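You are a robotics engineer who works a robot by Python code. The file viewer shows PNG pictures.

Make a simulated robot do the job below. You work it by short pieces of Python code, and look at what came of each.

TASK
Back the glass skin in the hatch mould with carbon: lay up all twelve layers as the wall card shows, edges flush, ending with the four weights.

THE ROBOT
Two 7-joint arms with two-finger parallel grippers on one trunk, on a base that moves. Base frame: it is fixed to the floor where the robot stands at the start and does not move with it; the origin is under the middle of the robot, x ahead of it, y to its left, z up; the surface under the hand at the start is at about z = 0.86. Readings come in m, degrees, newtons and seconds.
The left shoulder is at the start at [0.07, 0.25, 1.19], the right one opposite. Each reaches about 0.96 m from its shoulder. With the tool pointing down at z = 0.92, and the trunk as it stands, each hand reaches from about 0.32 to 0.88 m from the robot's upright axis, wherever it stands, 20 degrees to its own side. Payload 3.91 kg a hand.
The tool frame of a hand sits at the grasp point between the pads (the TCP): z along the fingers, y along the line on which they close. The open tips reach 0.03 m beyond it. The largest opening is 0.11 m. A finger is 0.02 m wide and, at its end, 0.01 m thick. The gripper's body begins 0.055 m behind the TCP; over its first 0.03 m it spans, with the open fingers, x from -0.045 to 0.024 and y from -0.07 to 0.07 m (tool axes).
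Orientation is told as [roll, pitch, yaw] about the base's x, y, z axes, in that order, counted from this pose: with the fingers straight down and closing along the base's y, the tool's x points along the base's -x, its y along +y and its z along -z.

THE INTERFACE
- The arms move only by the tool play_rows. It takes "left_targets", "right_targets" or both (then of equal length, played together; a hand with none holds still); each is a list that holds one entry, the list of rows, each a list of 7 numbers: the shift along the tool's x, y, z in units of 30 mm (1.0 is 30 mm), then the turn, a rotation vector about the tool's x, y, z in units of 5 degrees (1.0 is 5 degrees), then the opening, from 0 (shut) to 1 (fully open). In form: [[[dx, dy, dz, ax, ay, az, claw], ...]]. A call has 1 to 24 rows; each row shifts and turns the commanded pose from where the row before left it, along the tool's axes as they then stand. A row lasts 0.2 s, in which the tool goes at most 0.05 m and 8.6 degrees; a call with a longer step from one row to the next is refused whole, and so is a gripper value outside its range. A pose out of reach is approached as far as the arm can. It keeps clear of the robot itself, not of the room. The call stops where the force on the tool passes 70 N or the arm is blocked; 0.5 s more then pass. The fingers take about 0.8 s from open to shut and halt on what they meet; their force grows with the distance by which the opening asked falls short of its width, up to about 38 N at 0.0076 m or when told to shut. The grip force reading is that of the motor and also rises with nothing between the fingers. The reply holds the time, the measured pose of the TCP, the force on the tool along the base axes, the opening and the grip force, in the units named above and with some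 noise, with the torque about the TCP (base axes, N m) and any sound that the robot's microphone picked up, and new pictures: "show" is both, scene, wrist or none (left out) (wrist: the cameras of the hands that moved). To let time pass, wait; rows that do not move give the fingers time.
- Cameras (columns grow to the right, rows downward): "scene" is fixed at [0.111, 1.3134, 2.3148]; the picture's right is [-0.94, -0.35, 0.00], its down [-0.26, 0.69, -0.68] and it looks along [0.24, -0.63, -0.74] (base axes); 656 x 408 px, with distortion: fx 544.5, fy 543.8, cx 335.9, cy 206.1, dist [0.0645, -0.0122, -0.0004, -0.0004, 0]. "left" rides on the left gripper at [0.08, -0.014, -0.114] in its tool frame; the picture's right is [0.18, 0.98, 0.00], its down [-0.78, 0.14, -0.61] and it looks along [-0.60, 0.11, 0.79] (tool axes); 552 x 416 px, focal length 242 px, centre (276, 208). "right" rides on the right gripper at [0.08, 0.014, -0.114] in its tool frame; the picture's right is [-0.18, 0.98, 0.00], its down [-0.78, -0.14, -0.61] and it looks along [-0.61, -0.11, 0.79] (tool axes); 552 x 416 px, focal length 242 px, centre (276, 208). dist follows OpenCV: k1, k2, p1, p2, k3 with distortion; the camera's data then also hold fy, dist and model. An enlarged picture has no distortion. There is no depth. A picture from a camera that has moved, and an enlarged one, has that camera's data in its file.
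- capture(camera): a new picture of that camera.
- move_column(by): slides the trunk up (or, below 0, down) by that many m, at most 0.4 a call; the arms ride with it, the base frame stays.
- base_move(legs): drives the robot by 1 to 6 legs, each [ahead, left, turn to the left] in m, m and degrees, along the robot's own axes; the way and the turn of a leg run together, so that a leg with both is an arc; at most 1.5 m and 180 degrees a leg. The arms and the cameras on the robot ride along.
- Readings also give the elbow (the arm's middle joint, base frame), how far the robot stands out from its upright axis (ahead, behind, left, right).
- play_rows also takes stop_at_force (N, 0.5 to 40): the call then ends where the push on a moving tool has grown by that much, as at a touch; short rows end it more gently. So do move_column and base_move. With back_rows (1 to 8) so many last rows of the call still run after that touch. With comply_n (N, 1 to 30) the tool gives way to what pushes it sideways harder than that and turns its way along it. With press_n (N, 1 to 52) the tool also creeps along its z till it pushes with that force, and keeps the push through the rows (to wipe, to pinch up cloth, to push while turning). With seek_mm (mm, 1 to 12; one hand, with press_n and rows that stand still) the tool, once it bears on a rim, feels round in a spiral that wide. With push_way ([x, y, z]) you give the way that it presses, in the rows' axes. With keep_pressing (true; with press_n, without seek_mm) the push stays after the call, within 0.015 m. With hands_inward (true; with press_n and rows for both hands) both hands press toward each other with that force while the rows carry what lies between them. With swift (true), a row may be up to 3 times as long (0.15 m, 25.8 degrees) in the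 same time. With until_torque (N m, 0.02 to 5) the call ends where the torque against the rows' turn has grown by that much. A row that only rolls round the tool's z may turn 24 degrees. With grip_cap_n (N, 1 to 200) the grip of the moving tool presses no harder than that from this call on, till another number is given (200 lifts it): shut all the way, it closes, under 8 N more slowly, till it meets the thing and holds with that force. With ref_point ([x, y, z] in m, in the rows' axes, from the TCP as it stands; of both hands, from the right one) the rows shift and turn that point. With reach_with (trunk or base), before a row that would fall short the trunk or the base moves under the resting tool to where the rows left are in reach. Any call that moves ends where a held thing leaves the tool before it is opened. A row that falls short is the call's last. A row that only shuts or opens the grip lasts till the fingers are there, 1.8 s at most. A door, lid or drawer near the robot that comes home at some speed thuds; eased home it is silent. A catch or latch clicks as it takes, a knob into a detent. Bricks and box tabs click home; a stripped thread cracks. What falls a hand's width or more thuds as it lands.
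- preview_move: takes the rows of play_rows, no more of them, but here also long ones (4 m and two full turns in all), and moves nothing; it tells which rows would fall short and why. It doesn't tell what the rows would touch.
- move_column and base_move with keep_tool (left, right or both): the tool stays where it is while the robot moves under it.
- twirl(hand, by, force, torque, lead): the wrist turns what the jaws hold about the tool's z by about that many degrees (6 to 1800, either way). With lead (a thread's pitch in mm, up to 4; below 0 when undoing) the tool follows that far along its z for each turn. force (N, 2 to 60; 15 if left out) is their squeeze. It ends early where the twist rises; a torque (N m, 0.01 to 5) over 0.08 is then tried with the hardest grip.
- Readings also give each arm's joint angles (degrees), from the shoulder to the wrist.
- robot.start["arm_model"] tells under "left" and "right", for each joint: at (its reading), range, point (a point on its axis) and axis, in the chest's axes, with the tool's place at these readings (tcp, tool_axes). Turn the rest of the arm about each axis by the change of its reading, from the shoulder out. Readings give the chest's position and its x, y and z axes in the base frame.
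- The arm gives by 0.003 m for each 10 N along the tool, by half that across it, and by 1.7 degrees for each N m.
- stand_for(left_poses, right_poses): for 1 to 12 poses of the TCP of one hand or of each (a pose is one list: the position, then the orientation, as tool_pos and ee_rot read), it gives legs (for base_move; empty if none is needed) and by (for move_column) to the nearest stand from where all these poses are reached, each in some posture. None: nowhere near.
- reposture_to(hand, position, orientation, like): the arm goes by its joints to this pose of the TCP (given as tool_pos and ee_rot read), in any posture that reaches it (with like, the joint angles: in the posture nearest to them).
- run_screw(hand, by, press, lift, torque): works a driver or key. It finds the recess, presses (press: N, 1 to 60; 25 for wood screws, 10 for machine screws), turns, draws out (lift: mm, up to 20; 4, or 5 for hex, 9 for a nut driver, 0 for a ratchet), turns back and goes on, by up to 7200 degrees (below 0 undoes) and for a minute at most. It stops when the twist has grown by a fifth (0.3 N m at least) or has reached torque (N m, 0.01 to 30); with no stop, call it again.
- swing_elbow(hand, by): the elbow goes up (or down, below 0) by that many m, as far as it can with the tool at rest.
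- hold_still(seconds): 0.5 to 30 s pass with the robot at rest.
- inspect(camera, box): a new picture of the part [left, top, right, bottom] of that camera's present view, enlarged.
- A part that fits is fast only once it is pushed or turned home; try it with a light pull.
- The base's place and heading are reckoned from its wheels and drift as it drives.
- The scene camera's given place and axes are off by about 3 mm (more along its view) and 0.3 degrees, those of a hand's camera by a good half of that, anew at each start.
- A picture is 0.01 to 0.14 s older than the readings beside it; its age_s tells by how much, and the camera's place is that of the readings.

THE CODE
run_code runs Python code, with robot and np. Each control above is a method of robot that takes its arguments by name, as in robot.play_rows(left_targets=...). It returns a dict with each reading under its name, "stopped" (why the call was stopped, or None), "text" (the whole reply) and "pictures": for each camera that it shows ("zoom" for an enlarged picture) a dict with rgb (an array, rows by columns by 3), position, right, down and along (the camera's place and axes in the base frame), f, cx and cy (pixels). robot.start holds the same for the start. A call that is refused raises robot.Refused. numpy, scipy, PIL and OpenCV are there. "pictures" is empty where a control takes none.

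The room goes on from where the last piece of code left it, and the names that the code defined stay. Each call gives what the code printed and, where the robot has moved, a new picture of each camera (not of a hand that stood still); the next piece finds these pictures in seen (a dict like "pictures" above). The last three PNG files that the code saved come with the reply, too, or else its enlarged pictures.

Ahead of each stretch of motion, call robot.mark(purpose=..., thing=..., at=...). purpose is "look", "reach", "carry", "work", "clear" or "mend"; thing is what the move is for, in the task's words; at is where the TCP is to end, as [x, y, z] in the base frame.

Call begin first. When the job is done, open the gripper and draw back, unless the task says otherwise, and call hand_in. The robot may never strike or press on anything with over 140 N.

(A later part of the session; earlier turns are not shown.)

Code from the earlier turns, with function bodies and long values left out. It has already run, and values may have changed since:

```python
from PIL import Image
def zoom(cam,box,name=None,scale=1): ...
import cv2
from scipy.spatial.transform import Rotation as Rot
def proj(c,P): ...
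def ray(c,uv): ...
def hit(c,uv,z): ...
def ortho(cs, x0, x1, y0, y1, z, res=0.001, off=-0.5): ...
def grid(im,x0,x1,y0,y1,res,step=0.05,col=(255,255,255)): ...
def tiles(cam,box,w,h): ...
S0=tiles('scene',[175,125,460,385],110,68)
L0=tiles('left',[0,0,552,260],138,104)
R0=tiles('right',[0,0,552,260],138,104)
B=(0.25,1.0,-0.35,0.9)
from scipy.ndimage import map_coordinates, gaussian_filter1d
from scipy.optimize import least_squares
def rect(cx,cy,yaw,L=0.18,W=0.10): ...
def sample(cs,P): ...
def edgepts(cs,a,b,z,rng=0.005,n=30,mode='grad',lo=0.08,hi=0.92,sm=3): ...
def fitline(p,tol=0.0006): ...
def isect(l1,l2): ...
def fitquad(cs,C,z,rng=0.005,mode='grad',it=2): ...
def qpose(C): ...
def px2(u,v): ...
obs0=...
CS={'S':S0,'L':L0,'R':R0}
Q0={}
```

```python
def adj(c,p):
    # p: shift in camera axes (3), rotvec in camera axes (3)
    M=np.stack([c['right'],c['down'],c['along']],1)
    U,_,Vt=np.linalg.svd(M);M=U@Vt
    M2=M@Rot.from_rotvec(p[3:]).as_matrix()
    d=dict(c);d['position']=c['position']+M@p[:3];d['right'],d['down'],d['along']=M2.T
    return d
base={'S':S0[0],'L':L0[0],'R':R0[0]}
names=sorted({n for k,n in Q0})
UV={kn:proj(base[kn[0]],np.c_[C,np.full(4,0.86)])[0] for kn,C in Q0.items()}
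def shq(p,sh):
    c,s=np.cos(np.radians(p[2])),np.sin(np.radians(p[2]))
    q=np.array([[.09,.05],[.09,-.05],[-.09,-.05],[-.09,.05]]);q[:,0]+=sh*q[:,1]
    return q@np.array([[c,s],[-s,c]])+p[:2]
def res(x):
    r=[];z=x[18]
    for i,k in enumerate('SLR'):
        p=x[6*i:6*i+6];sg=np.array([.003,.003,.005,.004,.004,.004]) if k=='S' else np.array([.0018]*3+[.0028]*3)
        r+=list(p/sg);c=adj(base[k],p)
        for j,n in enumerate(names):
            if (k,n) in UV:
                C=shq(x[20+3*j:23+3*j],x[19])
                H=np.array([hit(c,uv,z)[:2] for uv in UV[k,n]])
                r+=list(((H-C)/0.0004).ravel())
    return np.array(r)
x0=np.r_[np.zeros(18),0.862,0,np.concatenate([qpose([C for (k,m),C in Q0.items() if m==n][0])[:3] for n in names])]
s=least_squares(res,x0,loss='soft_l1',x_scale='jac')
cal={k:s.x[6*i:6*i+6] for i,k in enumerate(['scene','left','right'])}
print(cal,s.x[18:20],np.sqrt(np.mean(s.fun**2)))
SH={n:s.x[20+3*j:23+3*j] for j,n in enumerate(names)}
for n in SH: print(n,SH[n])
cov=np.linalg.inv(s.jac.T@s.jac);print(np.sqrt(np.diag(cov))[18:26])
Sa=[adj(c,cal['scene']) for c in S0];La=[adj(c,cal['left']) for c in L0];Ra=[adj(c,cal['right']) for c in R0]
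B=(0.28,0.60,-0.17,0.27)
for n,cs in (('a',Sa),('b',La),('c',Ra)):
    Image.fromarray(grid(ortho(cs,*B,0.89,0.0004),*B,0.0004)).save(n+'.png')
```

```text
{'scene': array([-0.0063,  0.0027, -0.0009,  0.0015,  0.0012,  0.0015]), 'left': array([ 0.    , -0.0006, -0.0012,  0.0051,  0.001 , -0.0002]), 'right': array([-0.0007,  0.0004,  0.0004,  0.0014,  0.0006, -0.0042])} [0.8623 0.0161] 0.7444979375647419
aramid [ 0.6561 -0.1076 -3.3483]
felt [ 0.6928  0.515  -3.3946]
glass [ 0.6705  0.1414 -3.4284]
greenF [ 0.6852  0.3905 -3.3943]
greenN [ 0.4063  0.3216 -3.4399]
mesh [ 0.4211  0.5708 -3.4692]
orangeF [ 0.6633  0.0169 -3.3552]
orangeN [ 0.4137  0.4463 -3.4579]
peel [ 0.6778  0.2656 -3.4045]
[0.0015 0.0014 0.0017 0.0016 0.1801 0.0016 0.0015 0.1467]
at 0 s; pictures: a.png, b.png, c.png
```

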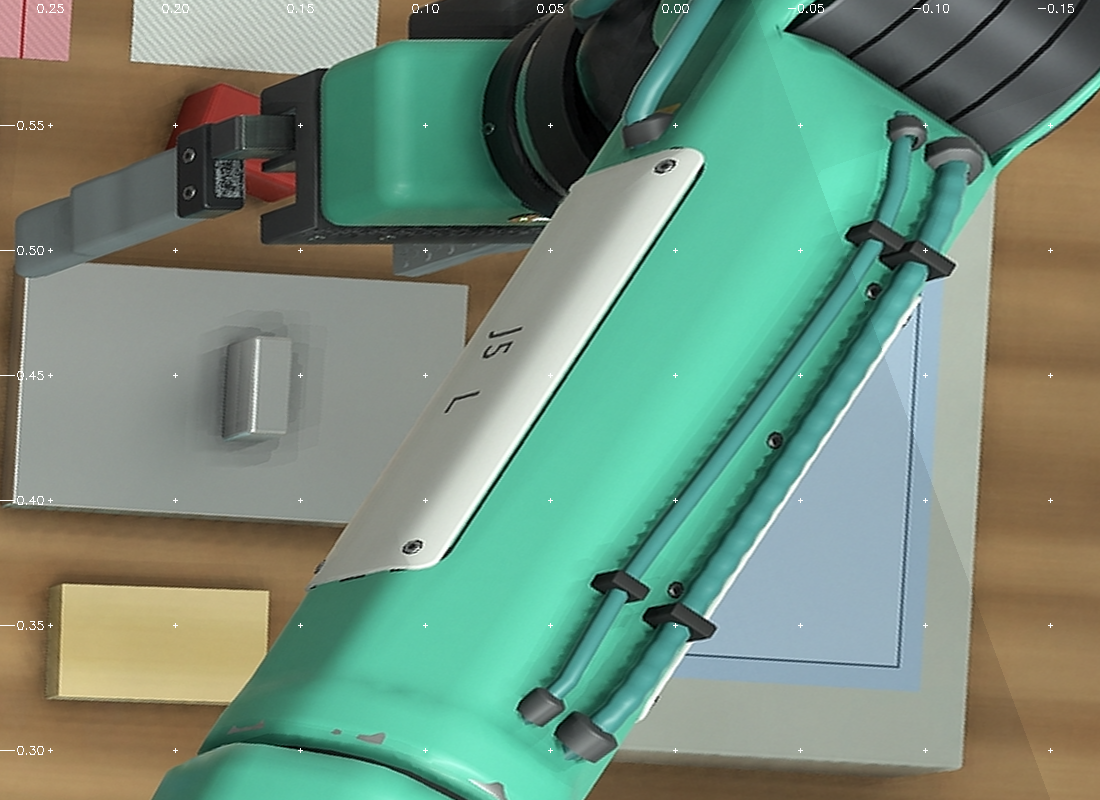

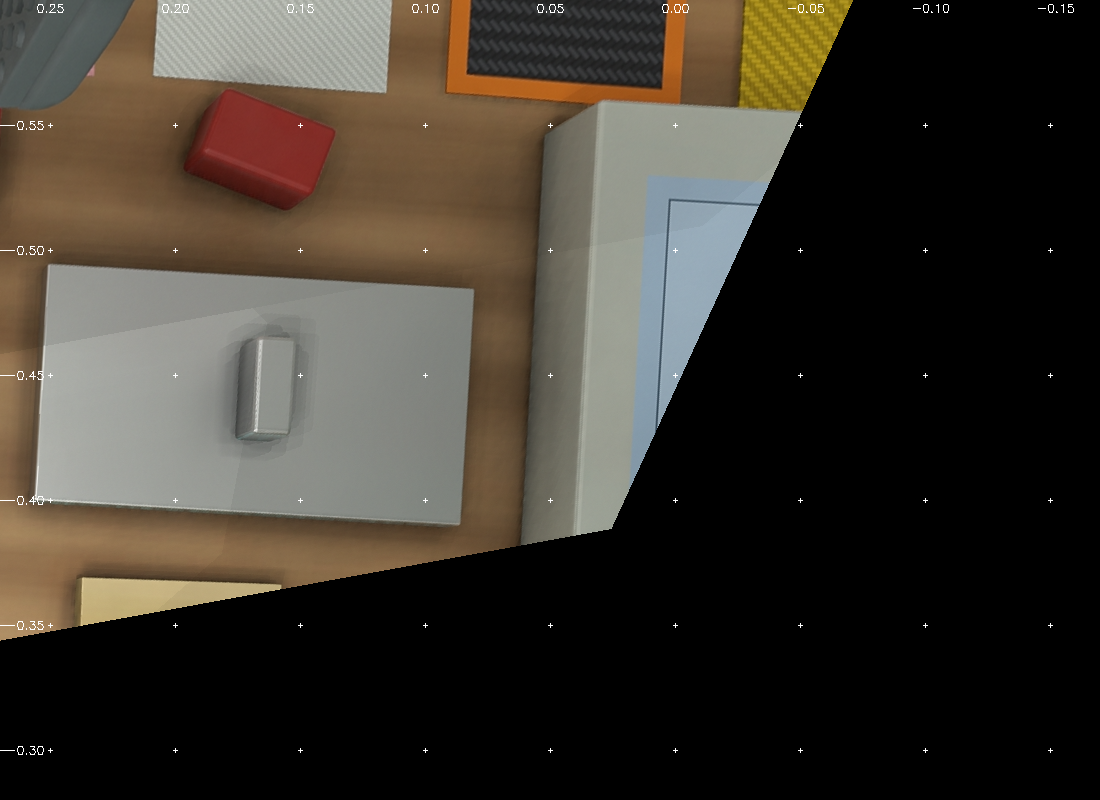

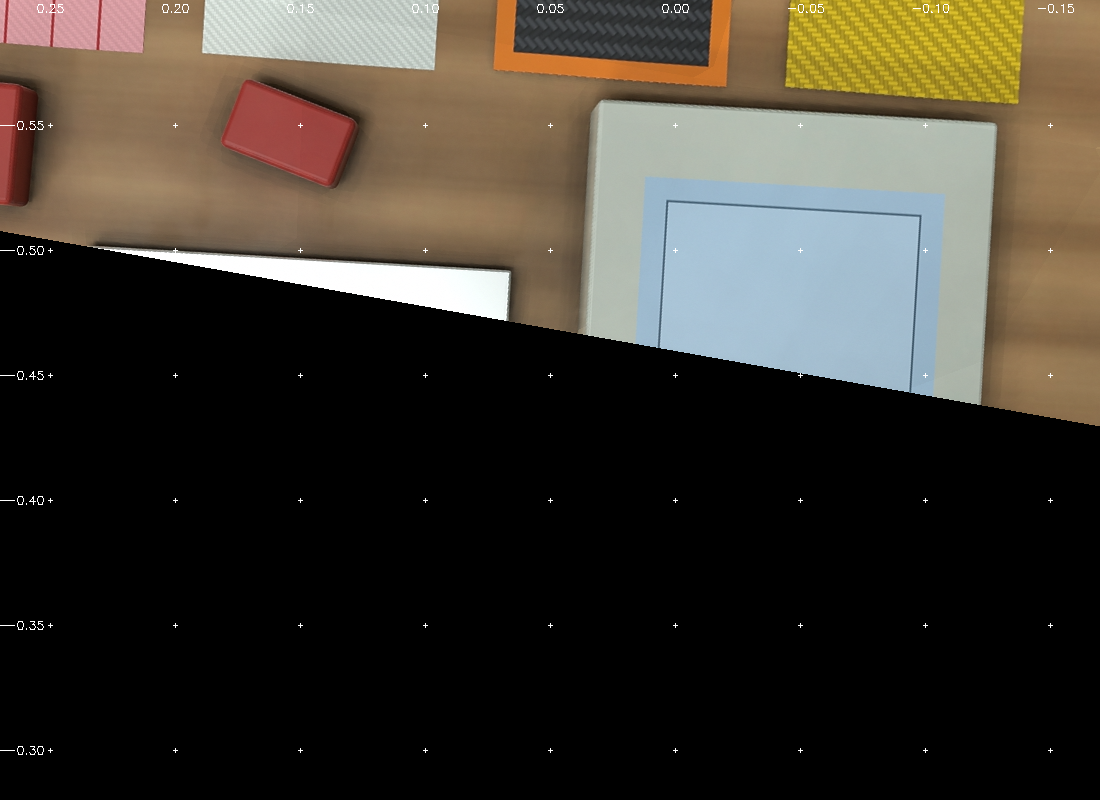

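```python
from scipy.spatial.transform import Slerp
R00=np.diag([-1.,1,-1])
def RR(r,p,y): return Rot.from_euler('xyz',[r,p,y],degrees=True).as_matrix()@R00
def EE(R): return Rot.from_matrix(R@R00).as_euler('xyz',degrees=True)
def Rz(a): return Rot.from_euler('z',a,degrees=True).as_matrix()
def Rx(a): return Rot.from_euler('x',a,degrees=True).as_matrix()
def Ry(a): return Rot.from_euler('y',a,degrees=True).as_matrix()
cmd={h:[np.array(robot.start[h+'_tool_pos']),RR(*robot.start[h+'_ee_rot']),0.11] for h in ('left','right')}
last=robot.start
def torows(h,poses,start=None):
    p,R,w=start or cmd[h];rows=[]
    for q,Q,ww in poses:
        d=R.T@(q-p)/0.03;a=np.degrees(Rot.from_matrix(R.T@Q).as_rotvec())/5
        rows.append([*map(float,d),*map(float,a),float(np.clip(ww/0.11,0,1))]);p,R=q,Q
    return rows
def plan(h,wps,v=0.045,vr=8.0,n=None,blend=0.04,acc=0.016,start=None,vend=None):
    # wps: list of (pos,R or None,width or None); rounded corners, smooth speed
    p,R,w=start or cmd[h];P=[np.array(p)];Rs=[R];W=[w]
    for q,Q,ww in wps:
        P.append(np.array(q,float));Rs.append(Rs[-1] if Q is None else Q);W.append(W[-1] if ww is None else ww)
    seg=[max(np.linalg.norm(P[i+1]-P[i]),np.degrees(Rot.from_matrix(Rs[i].T@Rs[i+1]).magnitude())/vr*v,1e-5) for i in range(len(P)-1)]
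    S=np.r_[0,np.cumsum(seg)];P=np.array(P);sl=Slerp(S,Rot.from_matrix(np.array(Rs)))
    def pos(s):
        for i in range(1,len(S)-1):
            b=min(blend,seg[i-1]/2,seg[i]/2)
            if abs(s-S[i])<b:
                t=(s-S[i]+b)/(2*b);A=P[i]+(P[i-1]-P[i])*b/seg[i-1];C=P[i]+(P[i+1]-P[i])*b/seg[i]
                return (1-t)**2*A+2*t*(1-t)*P[i]+t*t*C
        return np.array([np.interp(s,S,P[:,k]) for k in range(3)])
    def prof(n):
        k=np.arange(n);return np.minimum(np.minimum((k+0.7)*acc,(n-1-k+0.5)*(vend or acc)),v)
    if n is None:
        n=1
        while prof(n).sum()<S[-1]: n+=1
    u=prof(n);ss=np.minimum(np.cumsum(u)/u.sum()*S[-1],S[-1])
    return [(pos(s),sl(s).as_matrix(),float(np.interp(s,S,W))) for s in ss]
def hold(h,n,w=None,start=None):
    p,R,ww=start or cmd[h];return [(p,R,ww if w is None else w)]*n
def rep(r,hs=('left',)):
    for h in hs:
        print(h,'t',r['time_s'],'pos',np.array(r[h+'_tool_pos']),'err',np.round((np.array(r[h+'_tool_pos'])-cmd[h][0])*1000,1),'rot',r[h+'_ee_rot'],'F',r[h+'_ft_force'],'T',r[h+'_wrist_torque'],'w',r[h+'_width'],'g',r[h+'_grasp_force'],'stop',r['stopped'])
    ex=[l for l in r['text'].split('\n') if not l.startswith(('time_s','left_','right_','trunk travel','robot x','stands out','chest '))]
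    if ex: print('  ',ex)
def play(left=None,right=None,quiet=False,**kw):
    global last
    n=len(left or right)
    for i in range(0,n,24):
        a={}
        if left: a['left_targets']=[torows('left',left[i:i+24])]
        if right: a['right_targets']=[torows('right',right[i:i+24])]
        r=robot.play_rows(**a,**kw);last=r
        for h,ps in (('left',left),('right',right)):
            if ps:
                cmd[h]=list(ps[i:i+24][-1])
        if not quiet or r['stopped']: rep(r,[h for h,ps in (('left',left),('right',right)) if ps])
        if r['stopped'] or 'press_n' in kw:
            for h,ps in (('left',left),('right',right)):
                if ps: cmd[h][0]=np.array(r[h+'_tool_pos'])
            if r['stopped']: break
    return r
def preview(left=None,right=None):
    a={}
    if left: a['left_targets']=[torows('left',left)]
    if right: a['right_targets']=[torows('right',right)]
    r=robot.preview_move(**a);print(r['text']);return r
YAW=-3.42
U=np.array([np.cos(np.radians(YAW)),np.sin(np.radians(YAW)),0]);V=np.array([-U[1],U[0],0]);Z=np.array([0,0,1.])
ZT=0.8615
def shp(n,u,v=0,z=0): return np.array([*SH[n][:2],z])+u*U+v*V
RS=RR(0,0,YAW-90)
pl=plan('left',[(shp('greenN',-0.06,0,0.99),RS,0.04),(shp('greenN',-0.06,0,0.93),RS,0.04)])
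Rp=Rx(35)@RR(0,0,90);print(Rp,EE(Rp))
pr=plan('right',[([0.43,-0.24,1.11],Rp,0.11)])
print(len(pl),len(pr))
preview(left=pl);preview(right=pr)
for yy in (-93.4,86.6):
    preview(left=[(np.array(q),RR(0,0,yy),0.04) for q in ([0.35,0.325,0.89],[0.35,0.325,1.1],[0.52,-0.05,1.1],[0.37,-0.04,0.92],[0.6,-0.1,0.89],[0.6,-0.1,1.1],[0.635,0.52,0.89],[0.635,0.52,1.1],[0.36,0.57,0.89],[0.36,0.57,1.1])])
```

```text
[[-0.     -1.      0.    ]
 [-0.8192  0.      0.5736]
 [-0.5736  0.     -0.8192]] [  0. -35.  90.]
16 15
every row is in reach
every row is in reach
left hand would fall short: row 3, 4, 5, 6, 7, 8, 9 (row 3: the arm would meet the other arm; short by 0.183 m and 0.0 degrees; another posture of the arm reaches the last pose; with reach_with the robot looks for a place from which the rows are in reach)
left hand would fall short: row 3, 4, 5, 6, 7, 8, 9 (row 3: the arm would meet the other arm; short by 0.183 m and 0.0 degrees; another posture of the arm reaches the last pose; with reach_with the robot looks for a place from which the rows are in reach)
at 0 s; pictures: scene
```

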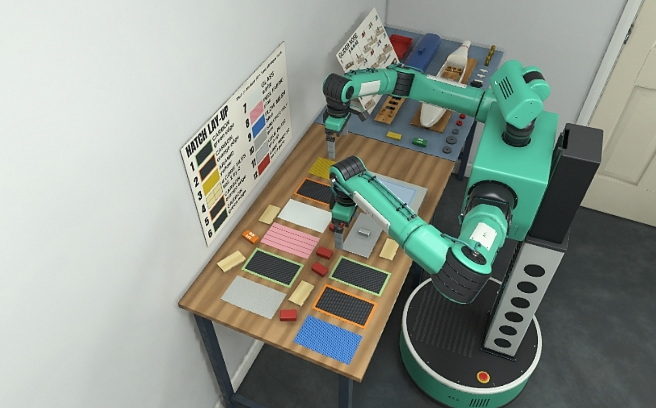

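```python
for yy in (-93.4,86.6):
    l=[(np.array(q),RR(0,0,yy),0.04) for q in ([0.35,0.325,0.89],[0.35,0.325,1.1],[0.52,-0.05,1.1],[0.37,-0.04,0.92],[0.6,-0.1,0.89],[0.6,-0.1,1.1],[0.635,0.52,0.89],[0.635,0.52,1.1],[0.36,0.57,0.89],[0.36,0.57,1.1])]
    preview(left=l,right=[pr[-1]]*len(l))
for q,R in (([0.825,0.42,0.895],RR(0,0,-27)),([0.825,0.42,0.895],RR(0,0,63)),([0.825,0.42,0.895],RR(0,0,-117)),([0.80,0.19,0.895],RR(0,0,-90))):
    l=[(np.array(q)+[0,0,0.1],R,0.04),(np.array(q),R,0.04)]
    preview(left=l,right=[pr[-1]]*len(l))
z=zoom('left',[110,130,220,230],'a.png',2)
z=zoom('scene',[325,215,360,255],'b.png',2)
```

```text
left hand would fall short: row 3, 4, 5, 6, 7 (row 3: joint 1, 2 at its end (1 is at the shoulder); short by 0.155 m and 0.0 degrees; another posture of the arm reaches the last pose; with reach_with the robot looks for a place from which the rows are in reach)
left hand would fall short: row 3, 4, 5, 6, 7 (row 3: joint 1, 2 at its end (1 is at the shoulder); short by 0.155 m and 0.0 degrees; another posture of the arm reaches the last pose; with reach_with the robot looks for a place from which the rows are in reach)
left hand would fall short: row 1, 2 (row 1: joint 1, 2 at its end (1 is at the shoulder); short by 0.086 m and 6.0 degrees; no clear posture reaches the last pose from here; it does with the base 0.1 m ahead and 0.0 to the left; it does with the tool turned by [9.0, -29.0, 0.0] degrees about the base axes; with reach_with the robot looks for a place from which the rows are in reach)
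left hand would fall short: row 1, 2 (row 1: joint 1, 2 at its end (1 is at the shoulder); short by 0.086 m and 11.0 degrees; no clear posture reaches the last pose from here; it does with the base 0.1 m ahead and 0.0 to the left; it does with the tool turned by [-14.0, -27.0, 0.0] degrees about the base axes; with reach_with the robot looks for a place from which the rows are in reach)
left hand would fall short: row 1, 2 (row 1: joint 1, 2 at its end (1 is at the shoulder); short by 0.086 m and 22.0 degrees; no clear posture reaches the last pose from here; it does with the base 0.1 m ahead and 0.0 to the left; it does with the tool turned by [9.0, -29.0, 0.0] degrees about the base axes; with reach_with the robot looks for a place from which the rows are in reach)
left hand would fall short: row 1, 2 (row 1: joint 1, 2 at its end (1 is at the shoulder); short by 0.139 m and 26.0 degrees; another posture of the arm reaches the last pose; with reach_with the robot looks for a place from which the rows are in reach)
at 0 s; pictures: scene, a.png, b.png
```

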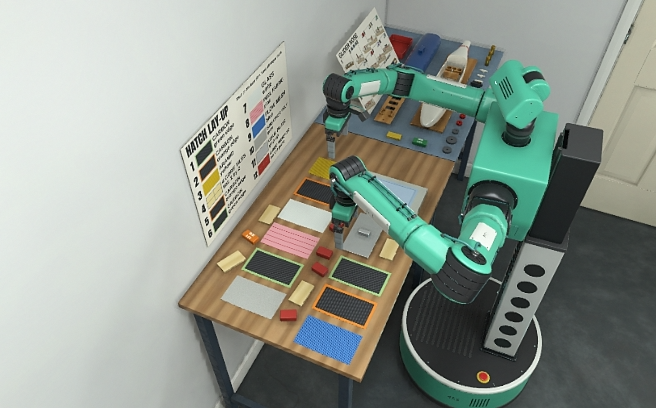

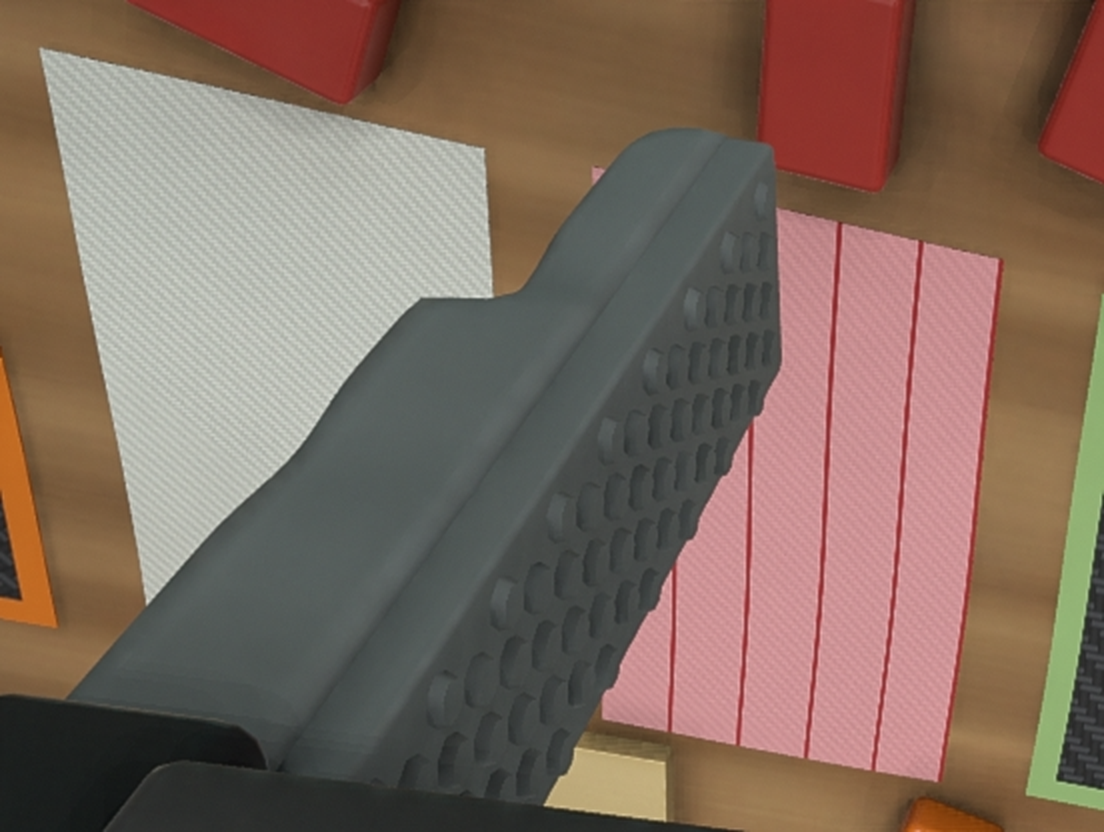

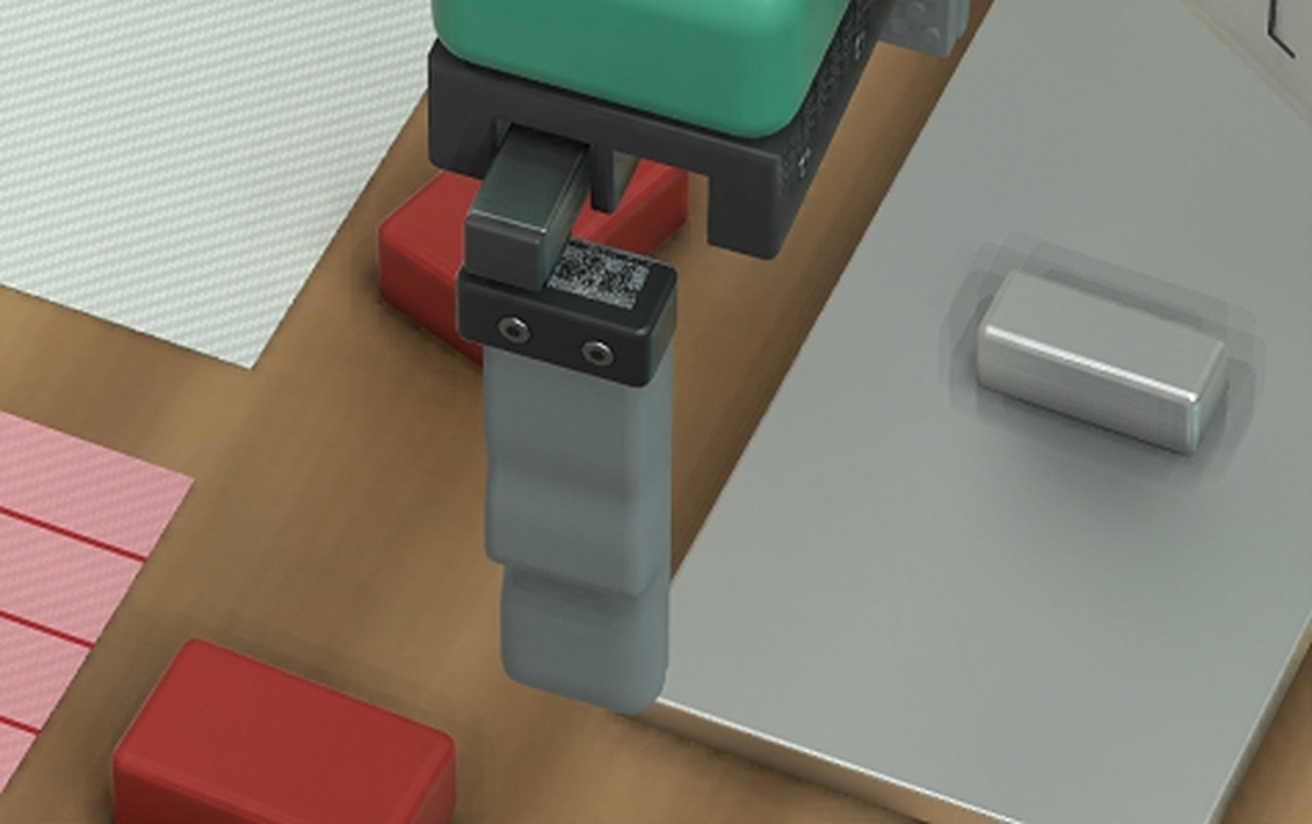

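```python
AM=robot.start['arm_model']
CH=np.array(robot.start['chest position']);CA=np.array(robot.start['chest axes']).T
def fk(h,q,ch=None):
    m=AM[h];R=np.eye(3);t=np.zeros(3);pts=[]
    for i in range(7):
        a=np.array(m['axis'][i]);a/=np.linalg.norm(a);p=np.array(m['point'][i]);pts.append(R@p+t)
        Ri=Rot.from_rotvec(a*np.radians(q[i]-m['at'][i])).as_matrix()
        t=t+R@(p-Ri@p);R=R@Ri
    ch=CH if ch is None else ch
    return CA@(R@np.array(m['tcp'])+t)+ch,CA@R@np.array(m['tool_axes']).T,np.array(pts)@CA.T+ch
print(fk('left',AM['left']['at']))
def ik(h,p,R,q0,ch=None,wq=0.0003):
    rg=np.array(AM[h]['range']);q0=np.clip(q0,rg[:,0]+1,rg[:,1]-1)
    def f(q):
        a,b,_=fk(h,q,ch)
        m=np.maximum(0,20-np.minimum(q-rg[:,0],rg[:,1]-q))
        return np.r_[(a-p)*10,Rot.from_matrix(b@R.T).as_rotvec()*2,(q-q0)*wq*0.3,m*wq]
    s=least_squares(f,q0,bounds=(rg[:,0],rg[:,1]));a,b,pts=fk(h,s.x,ch)
    return s.x,np.linalg.norm(a-p),pts[3]
rs=np.random.RandomState(1);rg=np.array(AM['left']['range'])
for p in ([0.35,0.325,0.95],[0.37,-0.04,0.92],[0.52,-0.05,1.1]):
    print(p);seenq=[]
    for k in range(25):
        q,e,el=ik('left',np.array(p),RS,rs.uniform(rg[:,0],rg[:,1]))
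        if e<0.002 and all(np.abs(q-o).max()>25 for o in seenq): seenq.append(q);print(np.round(q),el)
print('right park',ik('right',pr[-1][0],Rp,AM['right']['at']))
```

```text
(array([0.4197, 0.4089, 1.2081]), array([[-1.    , -0.001 ,  0.0027],
       [-0.001 ,  1.    ,  0.0012],
       [-0.0027,  0.0012, -1.    ]]), array([[0.0704, 0.1741, 1.1904],
       [0.0704, 0.2497, 1.1903],
       [0.0739, 0.3553, 1.2471],
       [0.1012, 0.5985, 1.3847],
       [0.2092, 0.5474, 1.3962],
       [0.4191, 0.4087, 1.3981],
       [0.4193, 0.4088, 1.3431]]))
[0.35, 0.325, 0.95]
[-31. 134.   4. 141. -89.  41. 152.] [0.2307 0.5353 1.4207]
[ 61.  79. -70. 141.  80. -89. -32.] [0.1543 0.6394 1.1524]
[ 119.   77. -133.  141.  -97.   76.  150.] [0.1695 0.6356 1.2304]
[-31. 134.   4. 141.  91. -41. -28.] [0.2302 0.5364 1.4198]
[  42.   77.  -49.  141. -101.   94.  147.] [0.1497 0.6361 1.1211]
[ 117.   77. -130.  141.   83.  -77.  -31.] [0.1682 0.6365 1.2249]
[0.37, -0.04, 0.92]
[ 104.    7. -115.  119.  -89.   63. -164.] [0.4603 0.2779 1.2774]
[ 139.  -23. -143.  119.  -31.   18.  158.] [0.3189 0.0822 1.456 ]
[ 71.  13. -87. 119.  73. -98.  11.] [0.444  0.3202 1.0644]
[0.52, -0.05, 1.1]
[103.  12. -90.  95. 103. -91. -10.] [0.4556 0.3147 1.2784]
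[102.  12. -90.  95. -78.  92. 170.] [0.4564 0.3147 1.2752]
[ 128.    5. -120.   95.  -51.   66.  158.] [0.3928 0.2698 1.427 ]
right park (array([ 44.6483,  55.926 , -19.5565, 126.997 , 106.5882, -97.4003, -27.248 ]), np.float64(3.5199895158887594e-06), array([ 0.2452, -0.5779,  1.0402]))
at 0 s; pictures: none, as the robot has not moved
```

```python
p1=shp('greenN',-0.05,0,1.02)
q1,e,el=ik('left',p1,RS,np.array([85,77,-95,138,82,-85,-31.]));print(q1,e,el)
qa=np.array(AM['left']['at'])
for t in np.linspace(0,1,9):
    a,b,pts=fk('left',qa+(q1-qa)*t);print(round(t,2),a,EE(b).round(),pts[3])
z=zoom('scene',[330,5,510,170],'a.png',2)
```

```text
[ 92.6158  79.6576 -88.6101 140.9737  93.384  -92.1278 -32.038 ] 2.537876514815226e-06 [0.1618 0.6396 1.1951]
0.0 [0.4197 0.4089 1.2081] [ 0. -0.  0.] [0.1012 0.5985 1.3847]
0.12 [0.3958 0.4417 1.1811] [-1. -0. -5.] [0.0662 0.6156 1.3531]
0.25 [0.3772 0.456  1.148 ] [ -3.  -1. -12.] [0.045  0.6294 1.315 ]
0.38 [0.3657 0.4528 1.1135] [ -5.  -2. -22.] [0.0385 0.6397 1.2753]
0.5 [0.3608 0.4354 1.082 ] [ -6.  -3. -33.] [0.0462 0.6465 1.2386]
0.62 [0.36   0.4085 1.0567] [ -6.  -4. -47.] [0.066  0.6497 1.2095]
0.75 [0.3604 0.3774 1.0385] [ -4.  -5. -62.] [0.0947 0.6494 1.1912]
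0.88 [0.3595 0.3478 1.0267] [ -2.  -4. -78.] [0.1282 0.6459 1.1861]
1.0 [0.3564 0.3246 1.02  ] [ -0.  -0. -93.] [0.1618 0.6396 1.1951]
at 0 s; pictures: a.png
```

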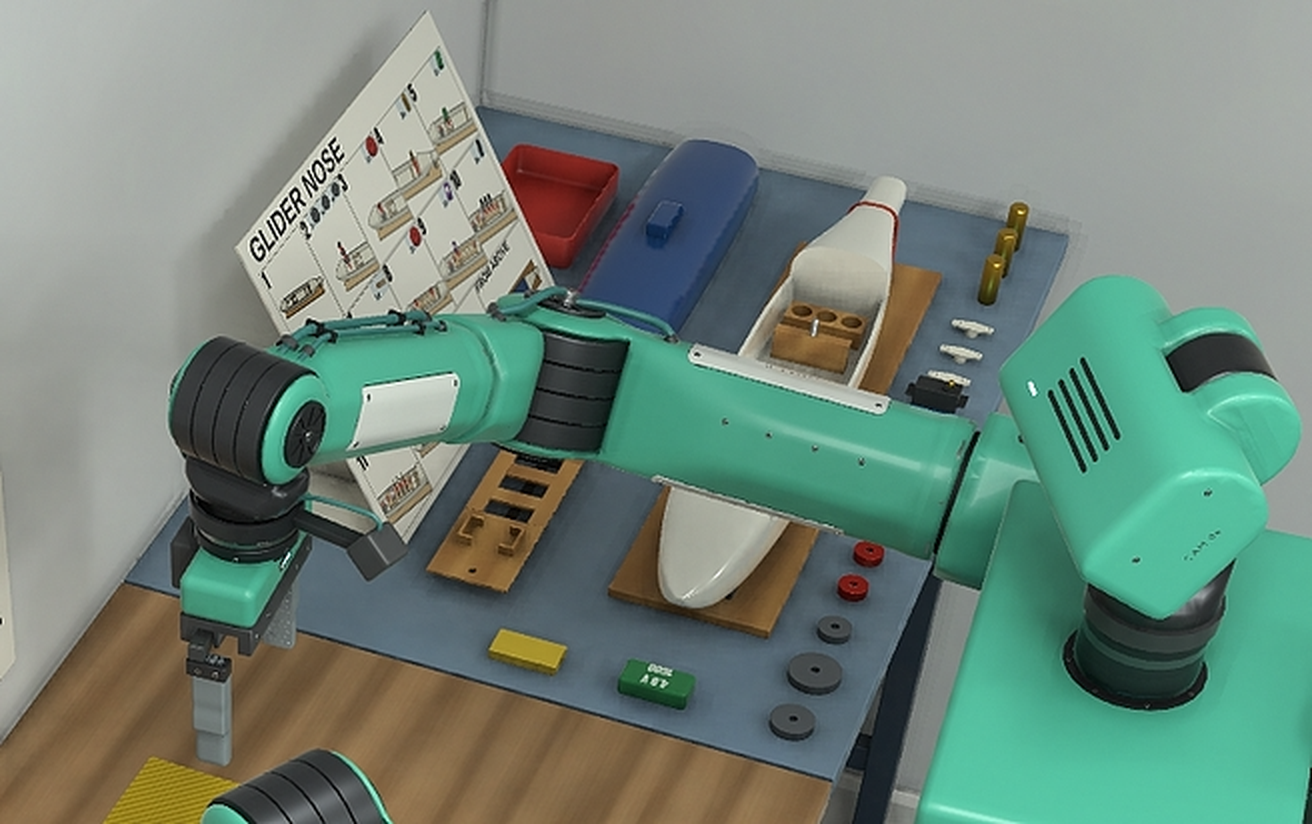

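```python
pin=shp('greenN',-0.06,0,ZT+0.03)
robot.mark(purpose='reach',thing='carbon, green edge (layer 1)',at=pin.tolist())
r=robot.reposture_to(hand='left',position=p1.tolist(),orientation=EE(RS).tolist(),like=q1.tolist())
cmd['left']=[p1.copy(),RS,0.11];rep(r);print(r['left_joint angles'],r['left_elbow'],r['chest position'])
def zt(h):
    cs=tiles(h,[0,0,552,250],138,104);return cs
L1=zt('left')
B=(0.25,0.60,0.10,0.52)
Image.fromarray(grid(ortho([adj(c,cal['left']) for c in L1],*B,0.862,0.0004),*B,0.0004)).save('a.png')
```

```text
left t 4.7 pos [0.357  0.3243 1.0198] err [ 0.6 -0.3 -0.2] rot [-0.2, 0.1, -93.5] F [-0.2, -0.8, 1.1] T [0.0, 0.01, 0.0] w 0.1101 g 0.1 stop None
[87.1, 79.5, -82.9, 141.5, 92.9, -93.2, -31.4] [0.161, 0.6406, 1.189] [0.0044, 0.0017, 1.1923]
at 5 s; pictures: scene, left, a.png
```

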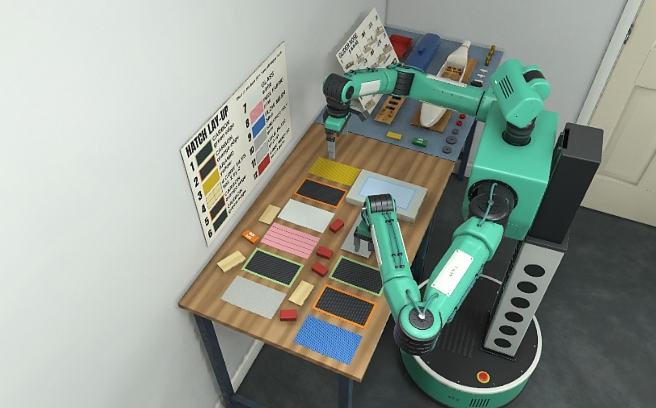

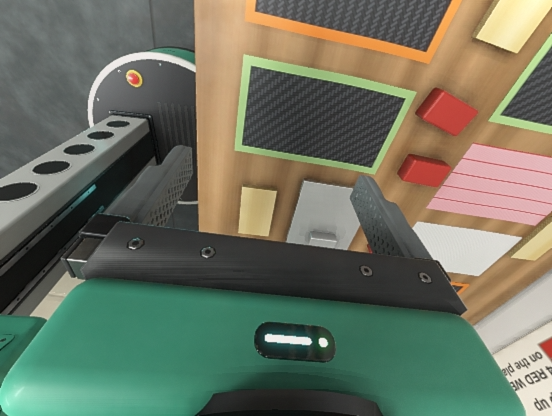

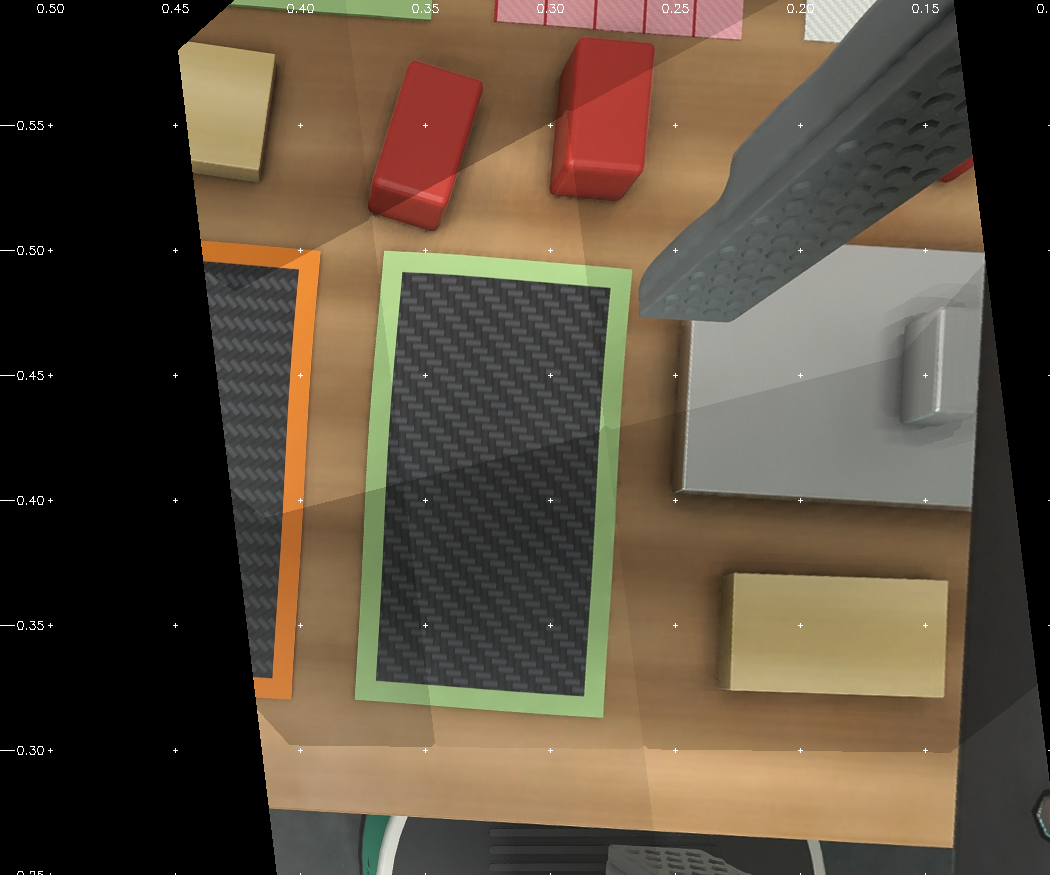

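```python
La1=[adj(c,cal['left']) for c in L1]
C,q=fitquad(La1,rect(*SH['greenN']),0.862,0.004);print(qpose(C),q);Q1=C
S1=tiles('scene',[175,125,460,385],110,68);Sa1=[adj(c,cal['scene']) for c in S1]
for z in (0.890,0.892,0.894):
    C,q=fitquad(Sa1,rect(0.427,-0.042,YAW),z,0.004,mode='line');print(z,qpose(C),q,C.ravel())
B=(0.28,0.90,-0.18,0.62)
Image.fromarray(grid(ortho(Sa1,*B,0.872,0.0006),*B,0.0006)).save('a.png')
z=zoom('scene',[335,160,445,235],'b.png',2)
```

```text
[ 0.4064  0.3232 -3.3702 -4.4221  0.1804  0.1   ] [np.float64(1.0), np.float64(1.0), np.float64(1.0), np.float64(0.9)]
0.89 [ 0.4266 -0.0444 -2.8131 -3.4465  0.1812  0.1004] [np.float64(1.0), np.float64(1.0), np.float64(1.0), np.float64(0.43)] [ 0.5201  0.0019  0.514  -0.0997  0.3331 -0.0894  0.339   0.0094]
0.892 [ 0.4261 -0.0429 -4.1482 -3.343   0.181   0.0994] [np.float64(1.0), np.float64(1.0), np.float64(1.0), np.float64(0.47)] [ 0.5192 -0.0013  0.5136 -0.0977  0.3329 -0.0874  0.3389  0.0146]
0.894 [ 0.4257 -0.0409 -3.2036 -3.413   0.1806  0.0994] [np.float64(1.0), np.float64(1.0), np.float64(1.0), np.float64(0.43)] [ 0.5188  0.0037  0.5129 -0.0957  0.3325 -0.0855  0.3385  0.0137]
at 5 s; pictures: a.png, b.png
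```

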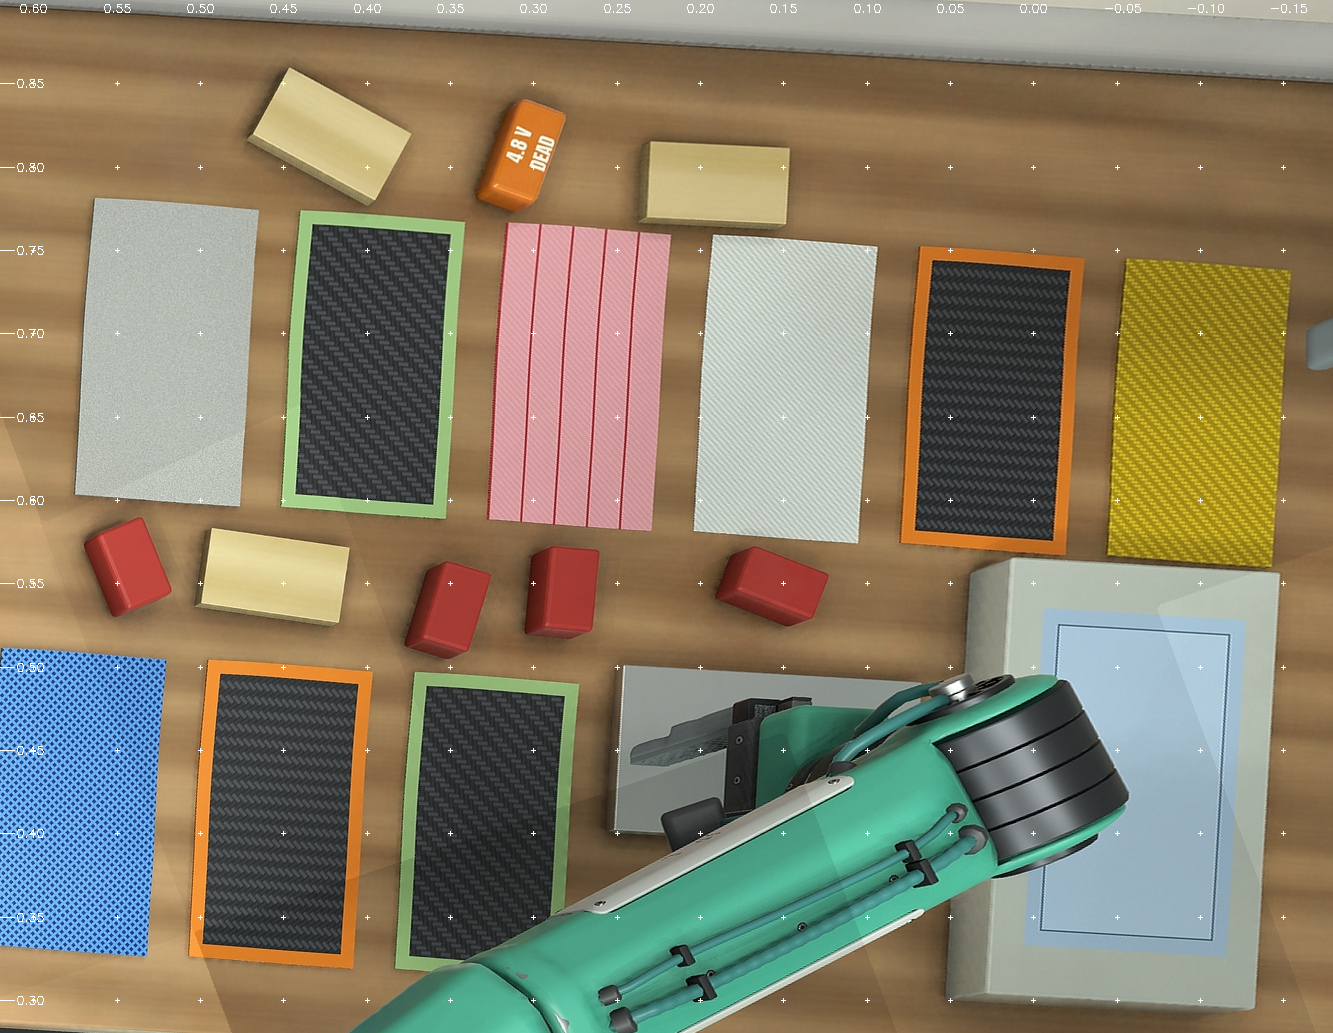

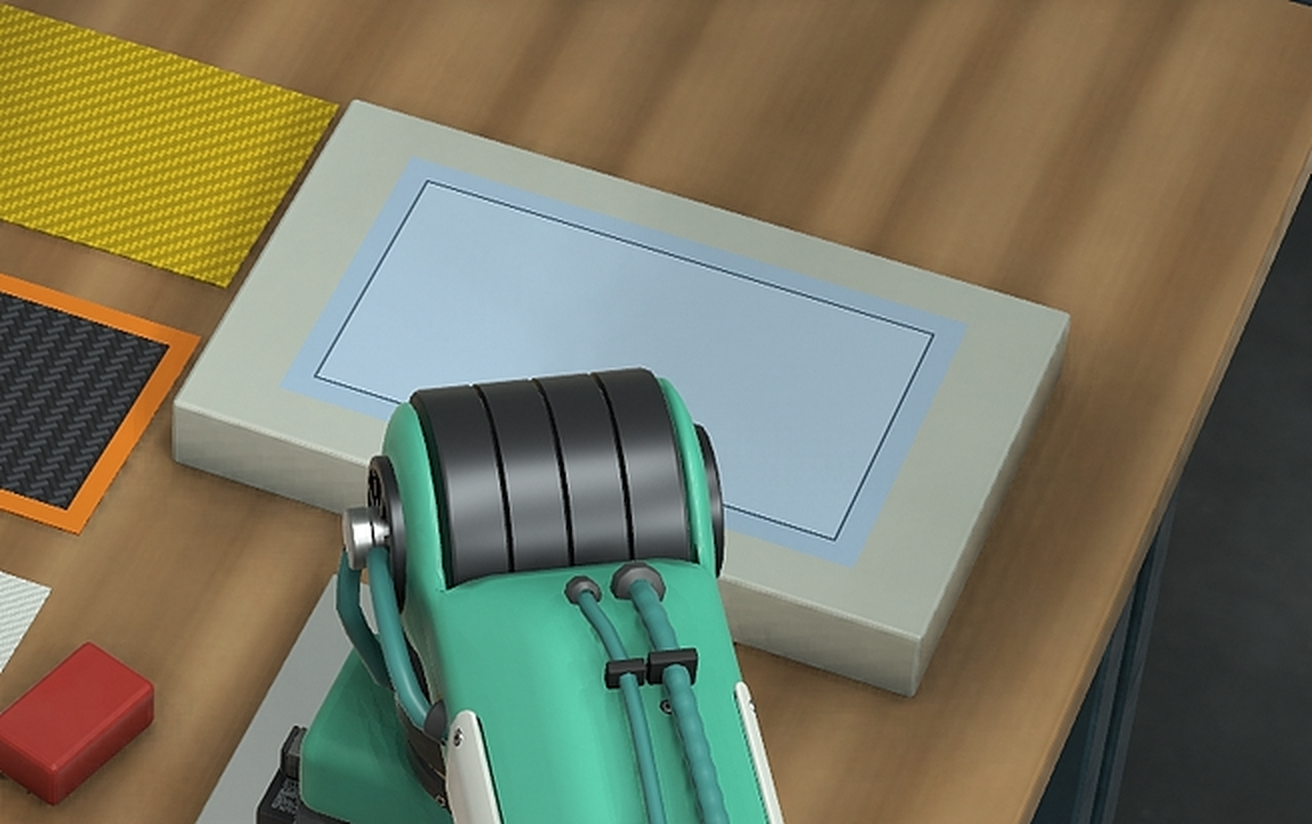

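```python
SH['greenN']=np.array([0.4064,0.3228,-3.4])
pin=shp('greenN',-0.06,0,ZT+0.03)
pr=plan('right',[([0.43,-0.24,1.11],Rp,0.11)])
pl=plan('left',[(pin+[0,0,0.04],RS,0.04),(pin+[0,0,0.007],RS,0.04)],n=len(pr))
r=play(left=pl,right=pr);print(r['right_elbow'],r['right_joint angles'])
pl=plan('left',[(pin-[0,0,0.006],RS,0.04)],n=7,acc=1)
r=play(left=pl,stop_at_force=3)
z=zoom('left',[170,90,400,240],'a.png',2)
```

```text
left t 8.8 pos [0.346  0.3255 0.8984] err [-0.5 -0.9 -0.1] rot [-0.2, -0.2, -93.5] F [0.2, -0.2, -0.2] T [0.0, 0.0, 0.01] w 0.0401 g 0.0 stop None
right t 8.8 pos [ 0.4291 -0.2409  1.11  ] err [-0.9 -0.9  0. ] rot [0.3, -35.2, 89.6] F [-0.1, 0.0, -0.3] T [0.03, -0.01, 0.0] w 0.11 g 0.2 stop None
   ["left joints allow a turn about the tool's z of: [140.0, -200.0]", "right joints allow a turn about the tool's z of: [210.0, -140.0]"]
[0.2026, -0.6231, 1.153] [69.5, 71.8, -53.2, 127.4, 115.6, -78.4, -34.4]
left t 10.5 pos [0.3456 0.3256 0.8921] err [-0.9 -0.8  6.6] rot [-0.2, -0.2, -93.5] F [-0.6, -0.6, 0.4] T [0.0, -0.01, 0.01] w 0.0401 g 0.0 stop stopped in row 6 (left hand): the force on the tool changed by as much as was asked; the commanded pose now lies on the row's line, as far along as the tool got
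   ["left joints allow a turn about the tool's z of: [140.0, -200.0]", "stopped in row 6 (left hand): the force on the tool changed by as much as was asked; the commanded pose now lies on the row's line, as far along as the tool got"]
at 10 s; pictures: scene, right, left, a.png
```

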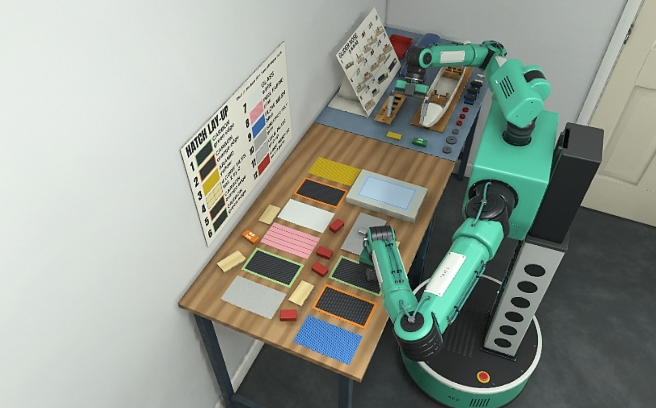

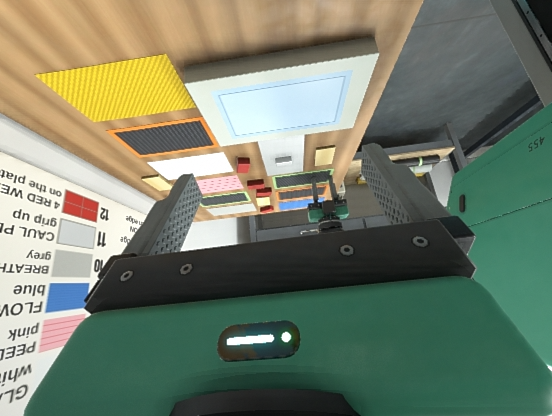

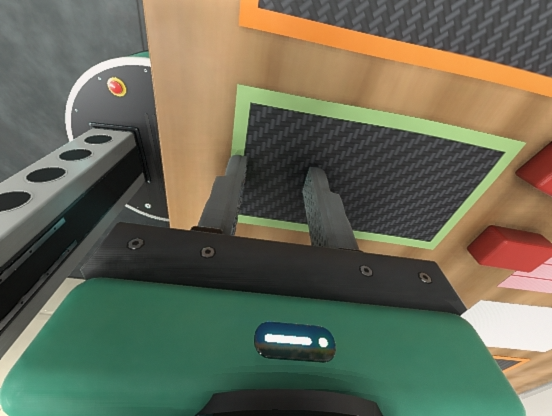

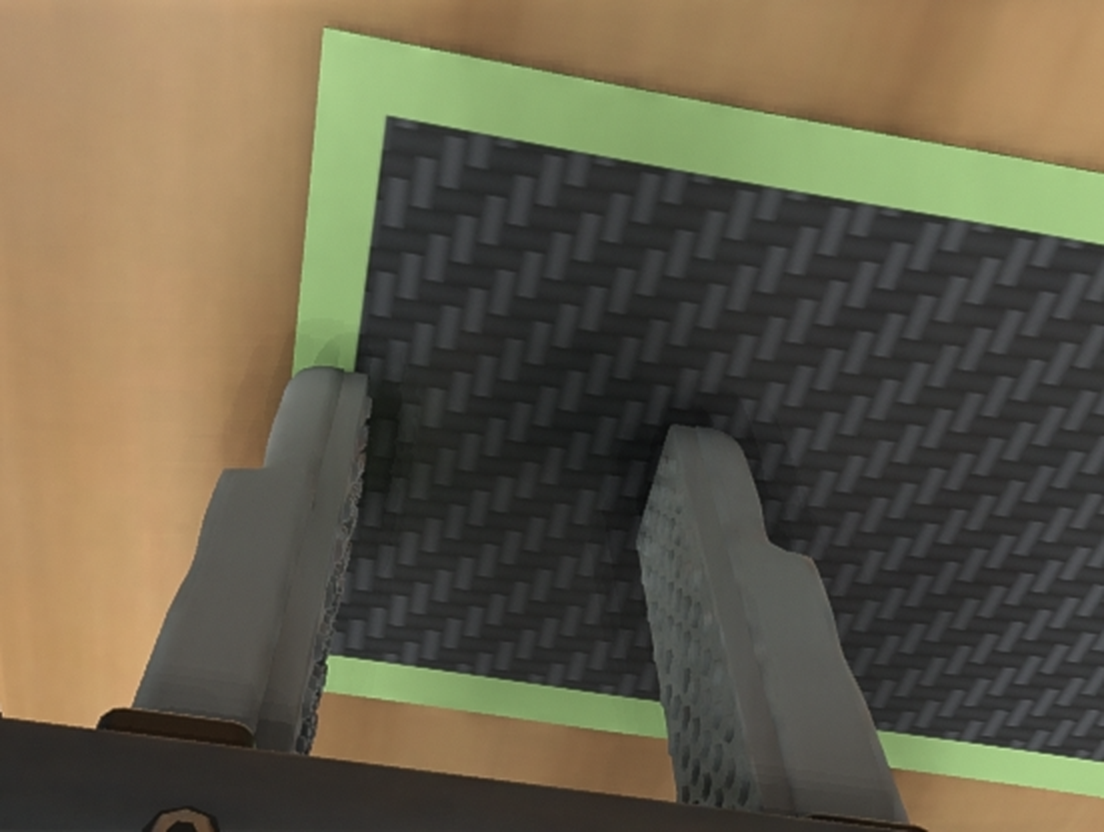

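```python
robot.mark(purpose='work',thing='carbon, green edge (layer 1): pinch up',at=pin.tolist())
p,R,w=cmd['left']
pl=[(p,R,0.04)]*4+[(p,R,x) for x in (0.032,0.024,0.016,0.008,0,0,0)]
r=play(left=pl,press_n=5)
z=zoom('left',[170,60,540,260],'a.png',2)
z=zoom('right',[255,160,347,215],'b.png',2)
```

```text
left t 17.8 pos [0.3458 0.3252 0.8919] err [ 0.2 -0.4 -0.2] rot [0.1, 0.0, -93.5] F [0.1, 1.7, 4.3] T [0.03, 0.05, -0.01] w 0.0069 g 4.8 stop None
   ["left joints allow a turn about the tool's z of: [140.0, -200.0]"]
at 18 s; pictures: scene, left, a.png, b.png
```

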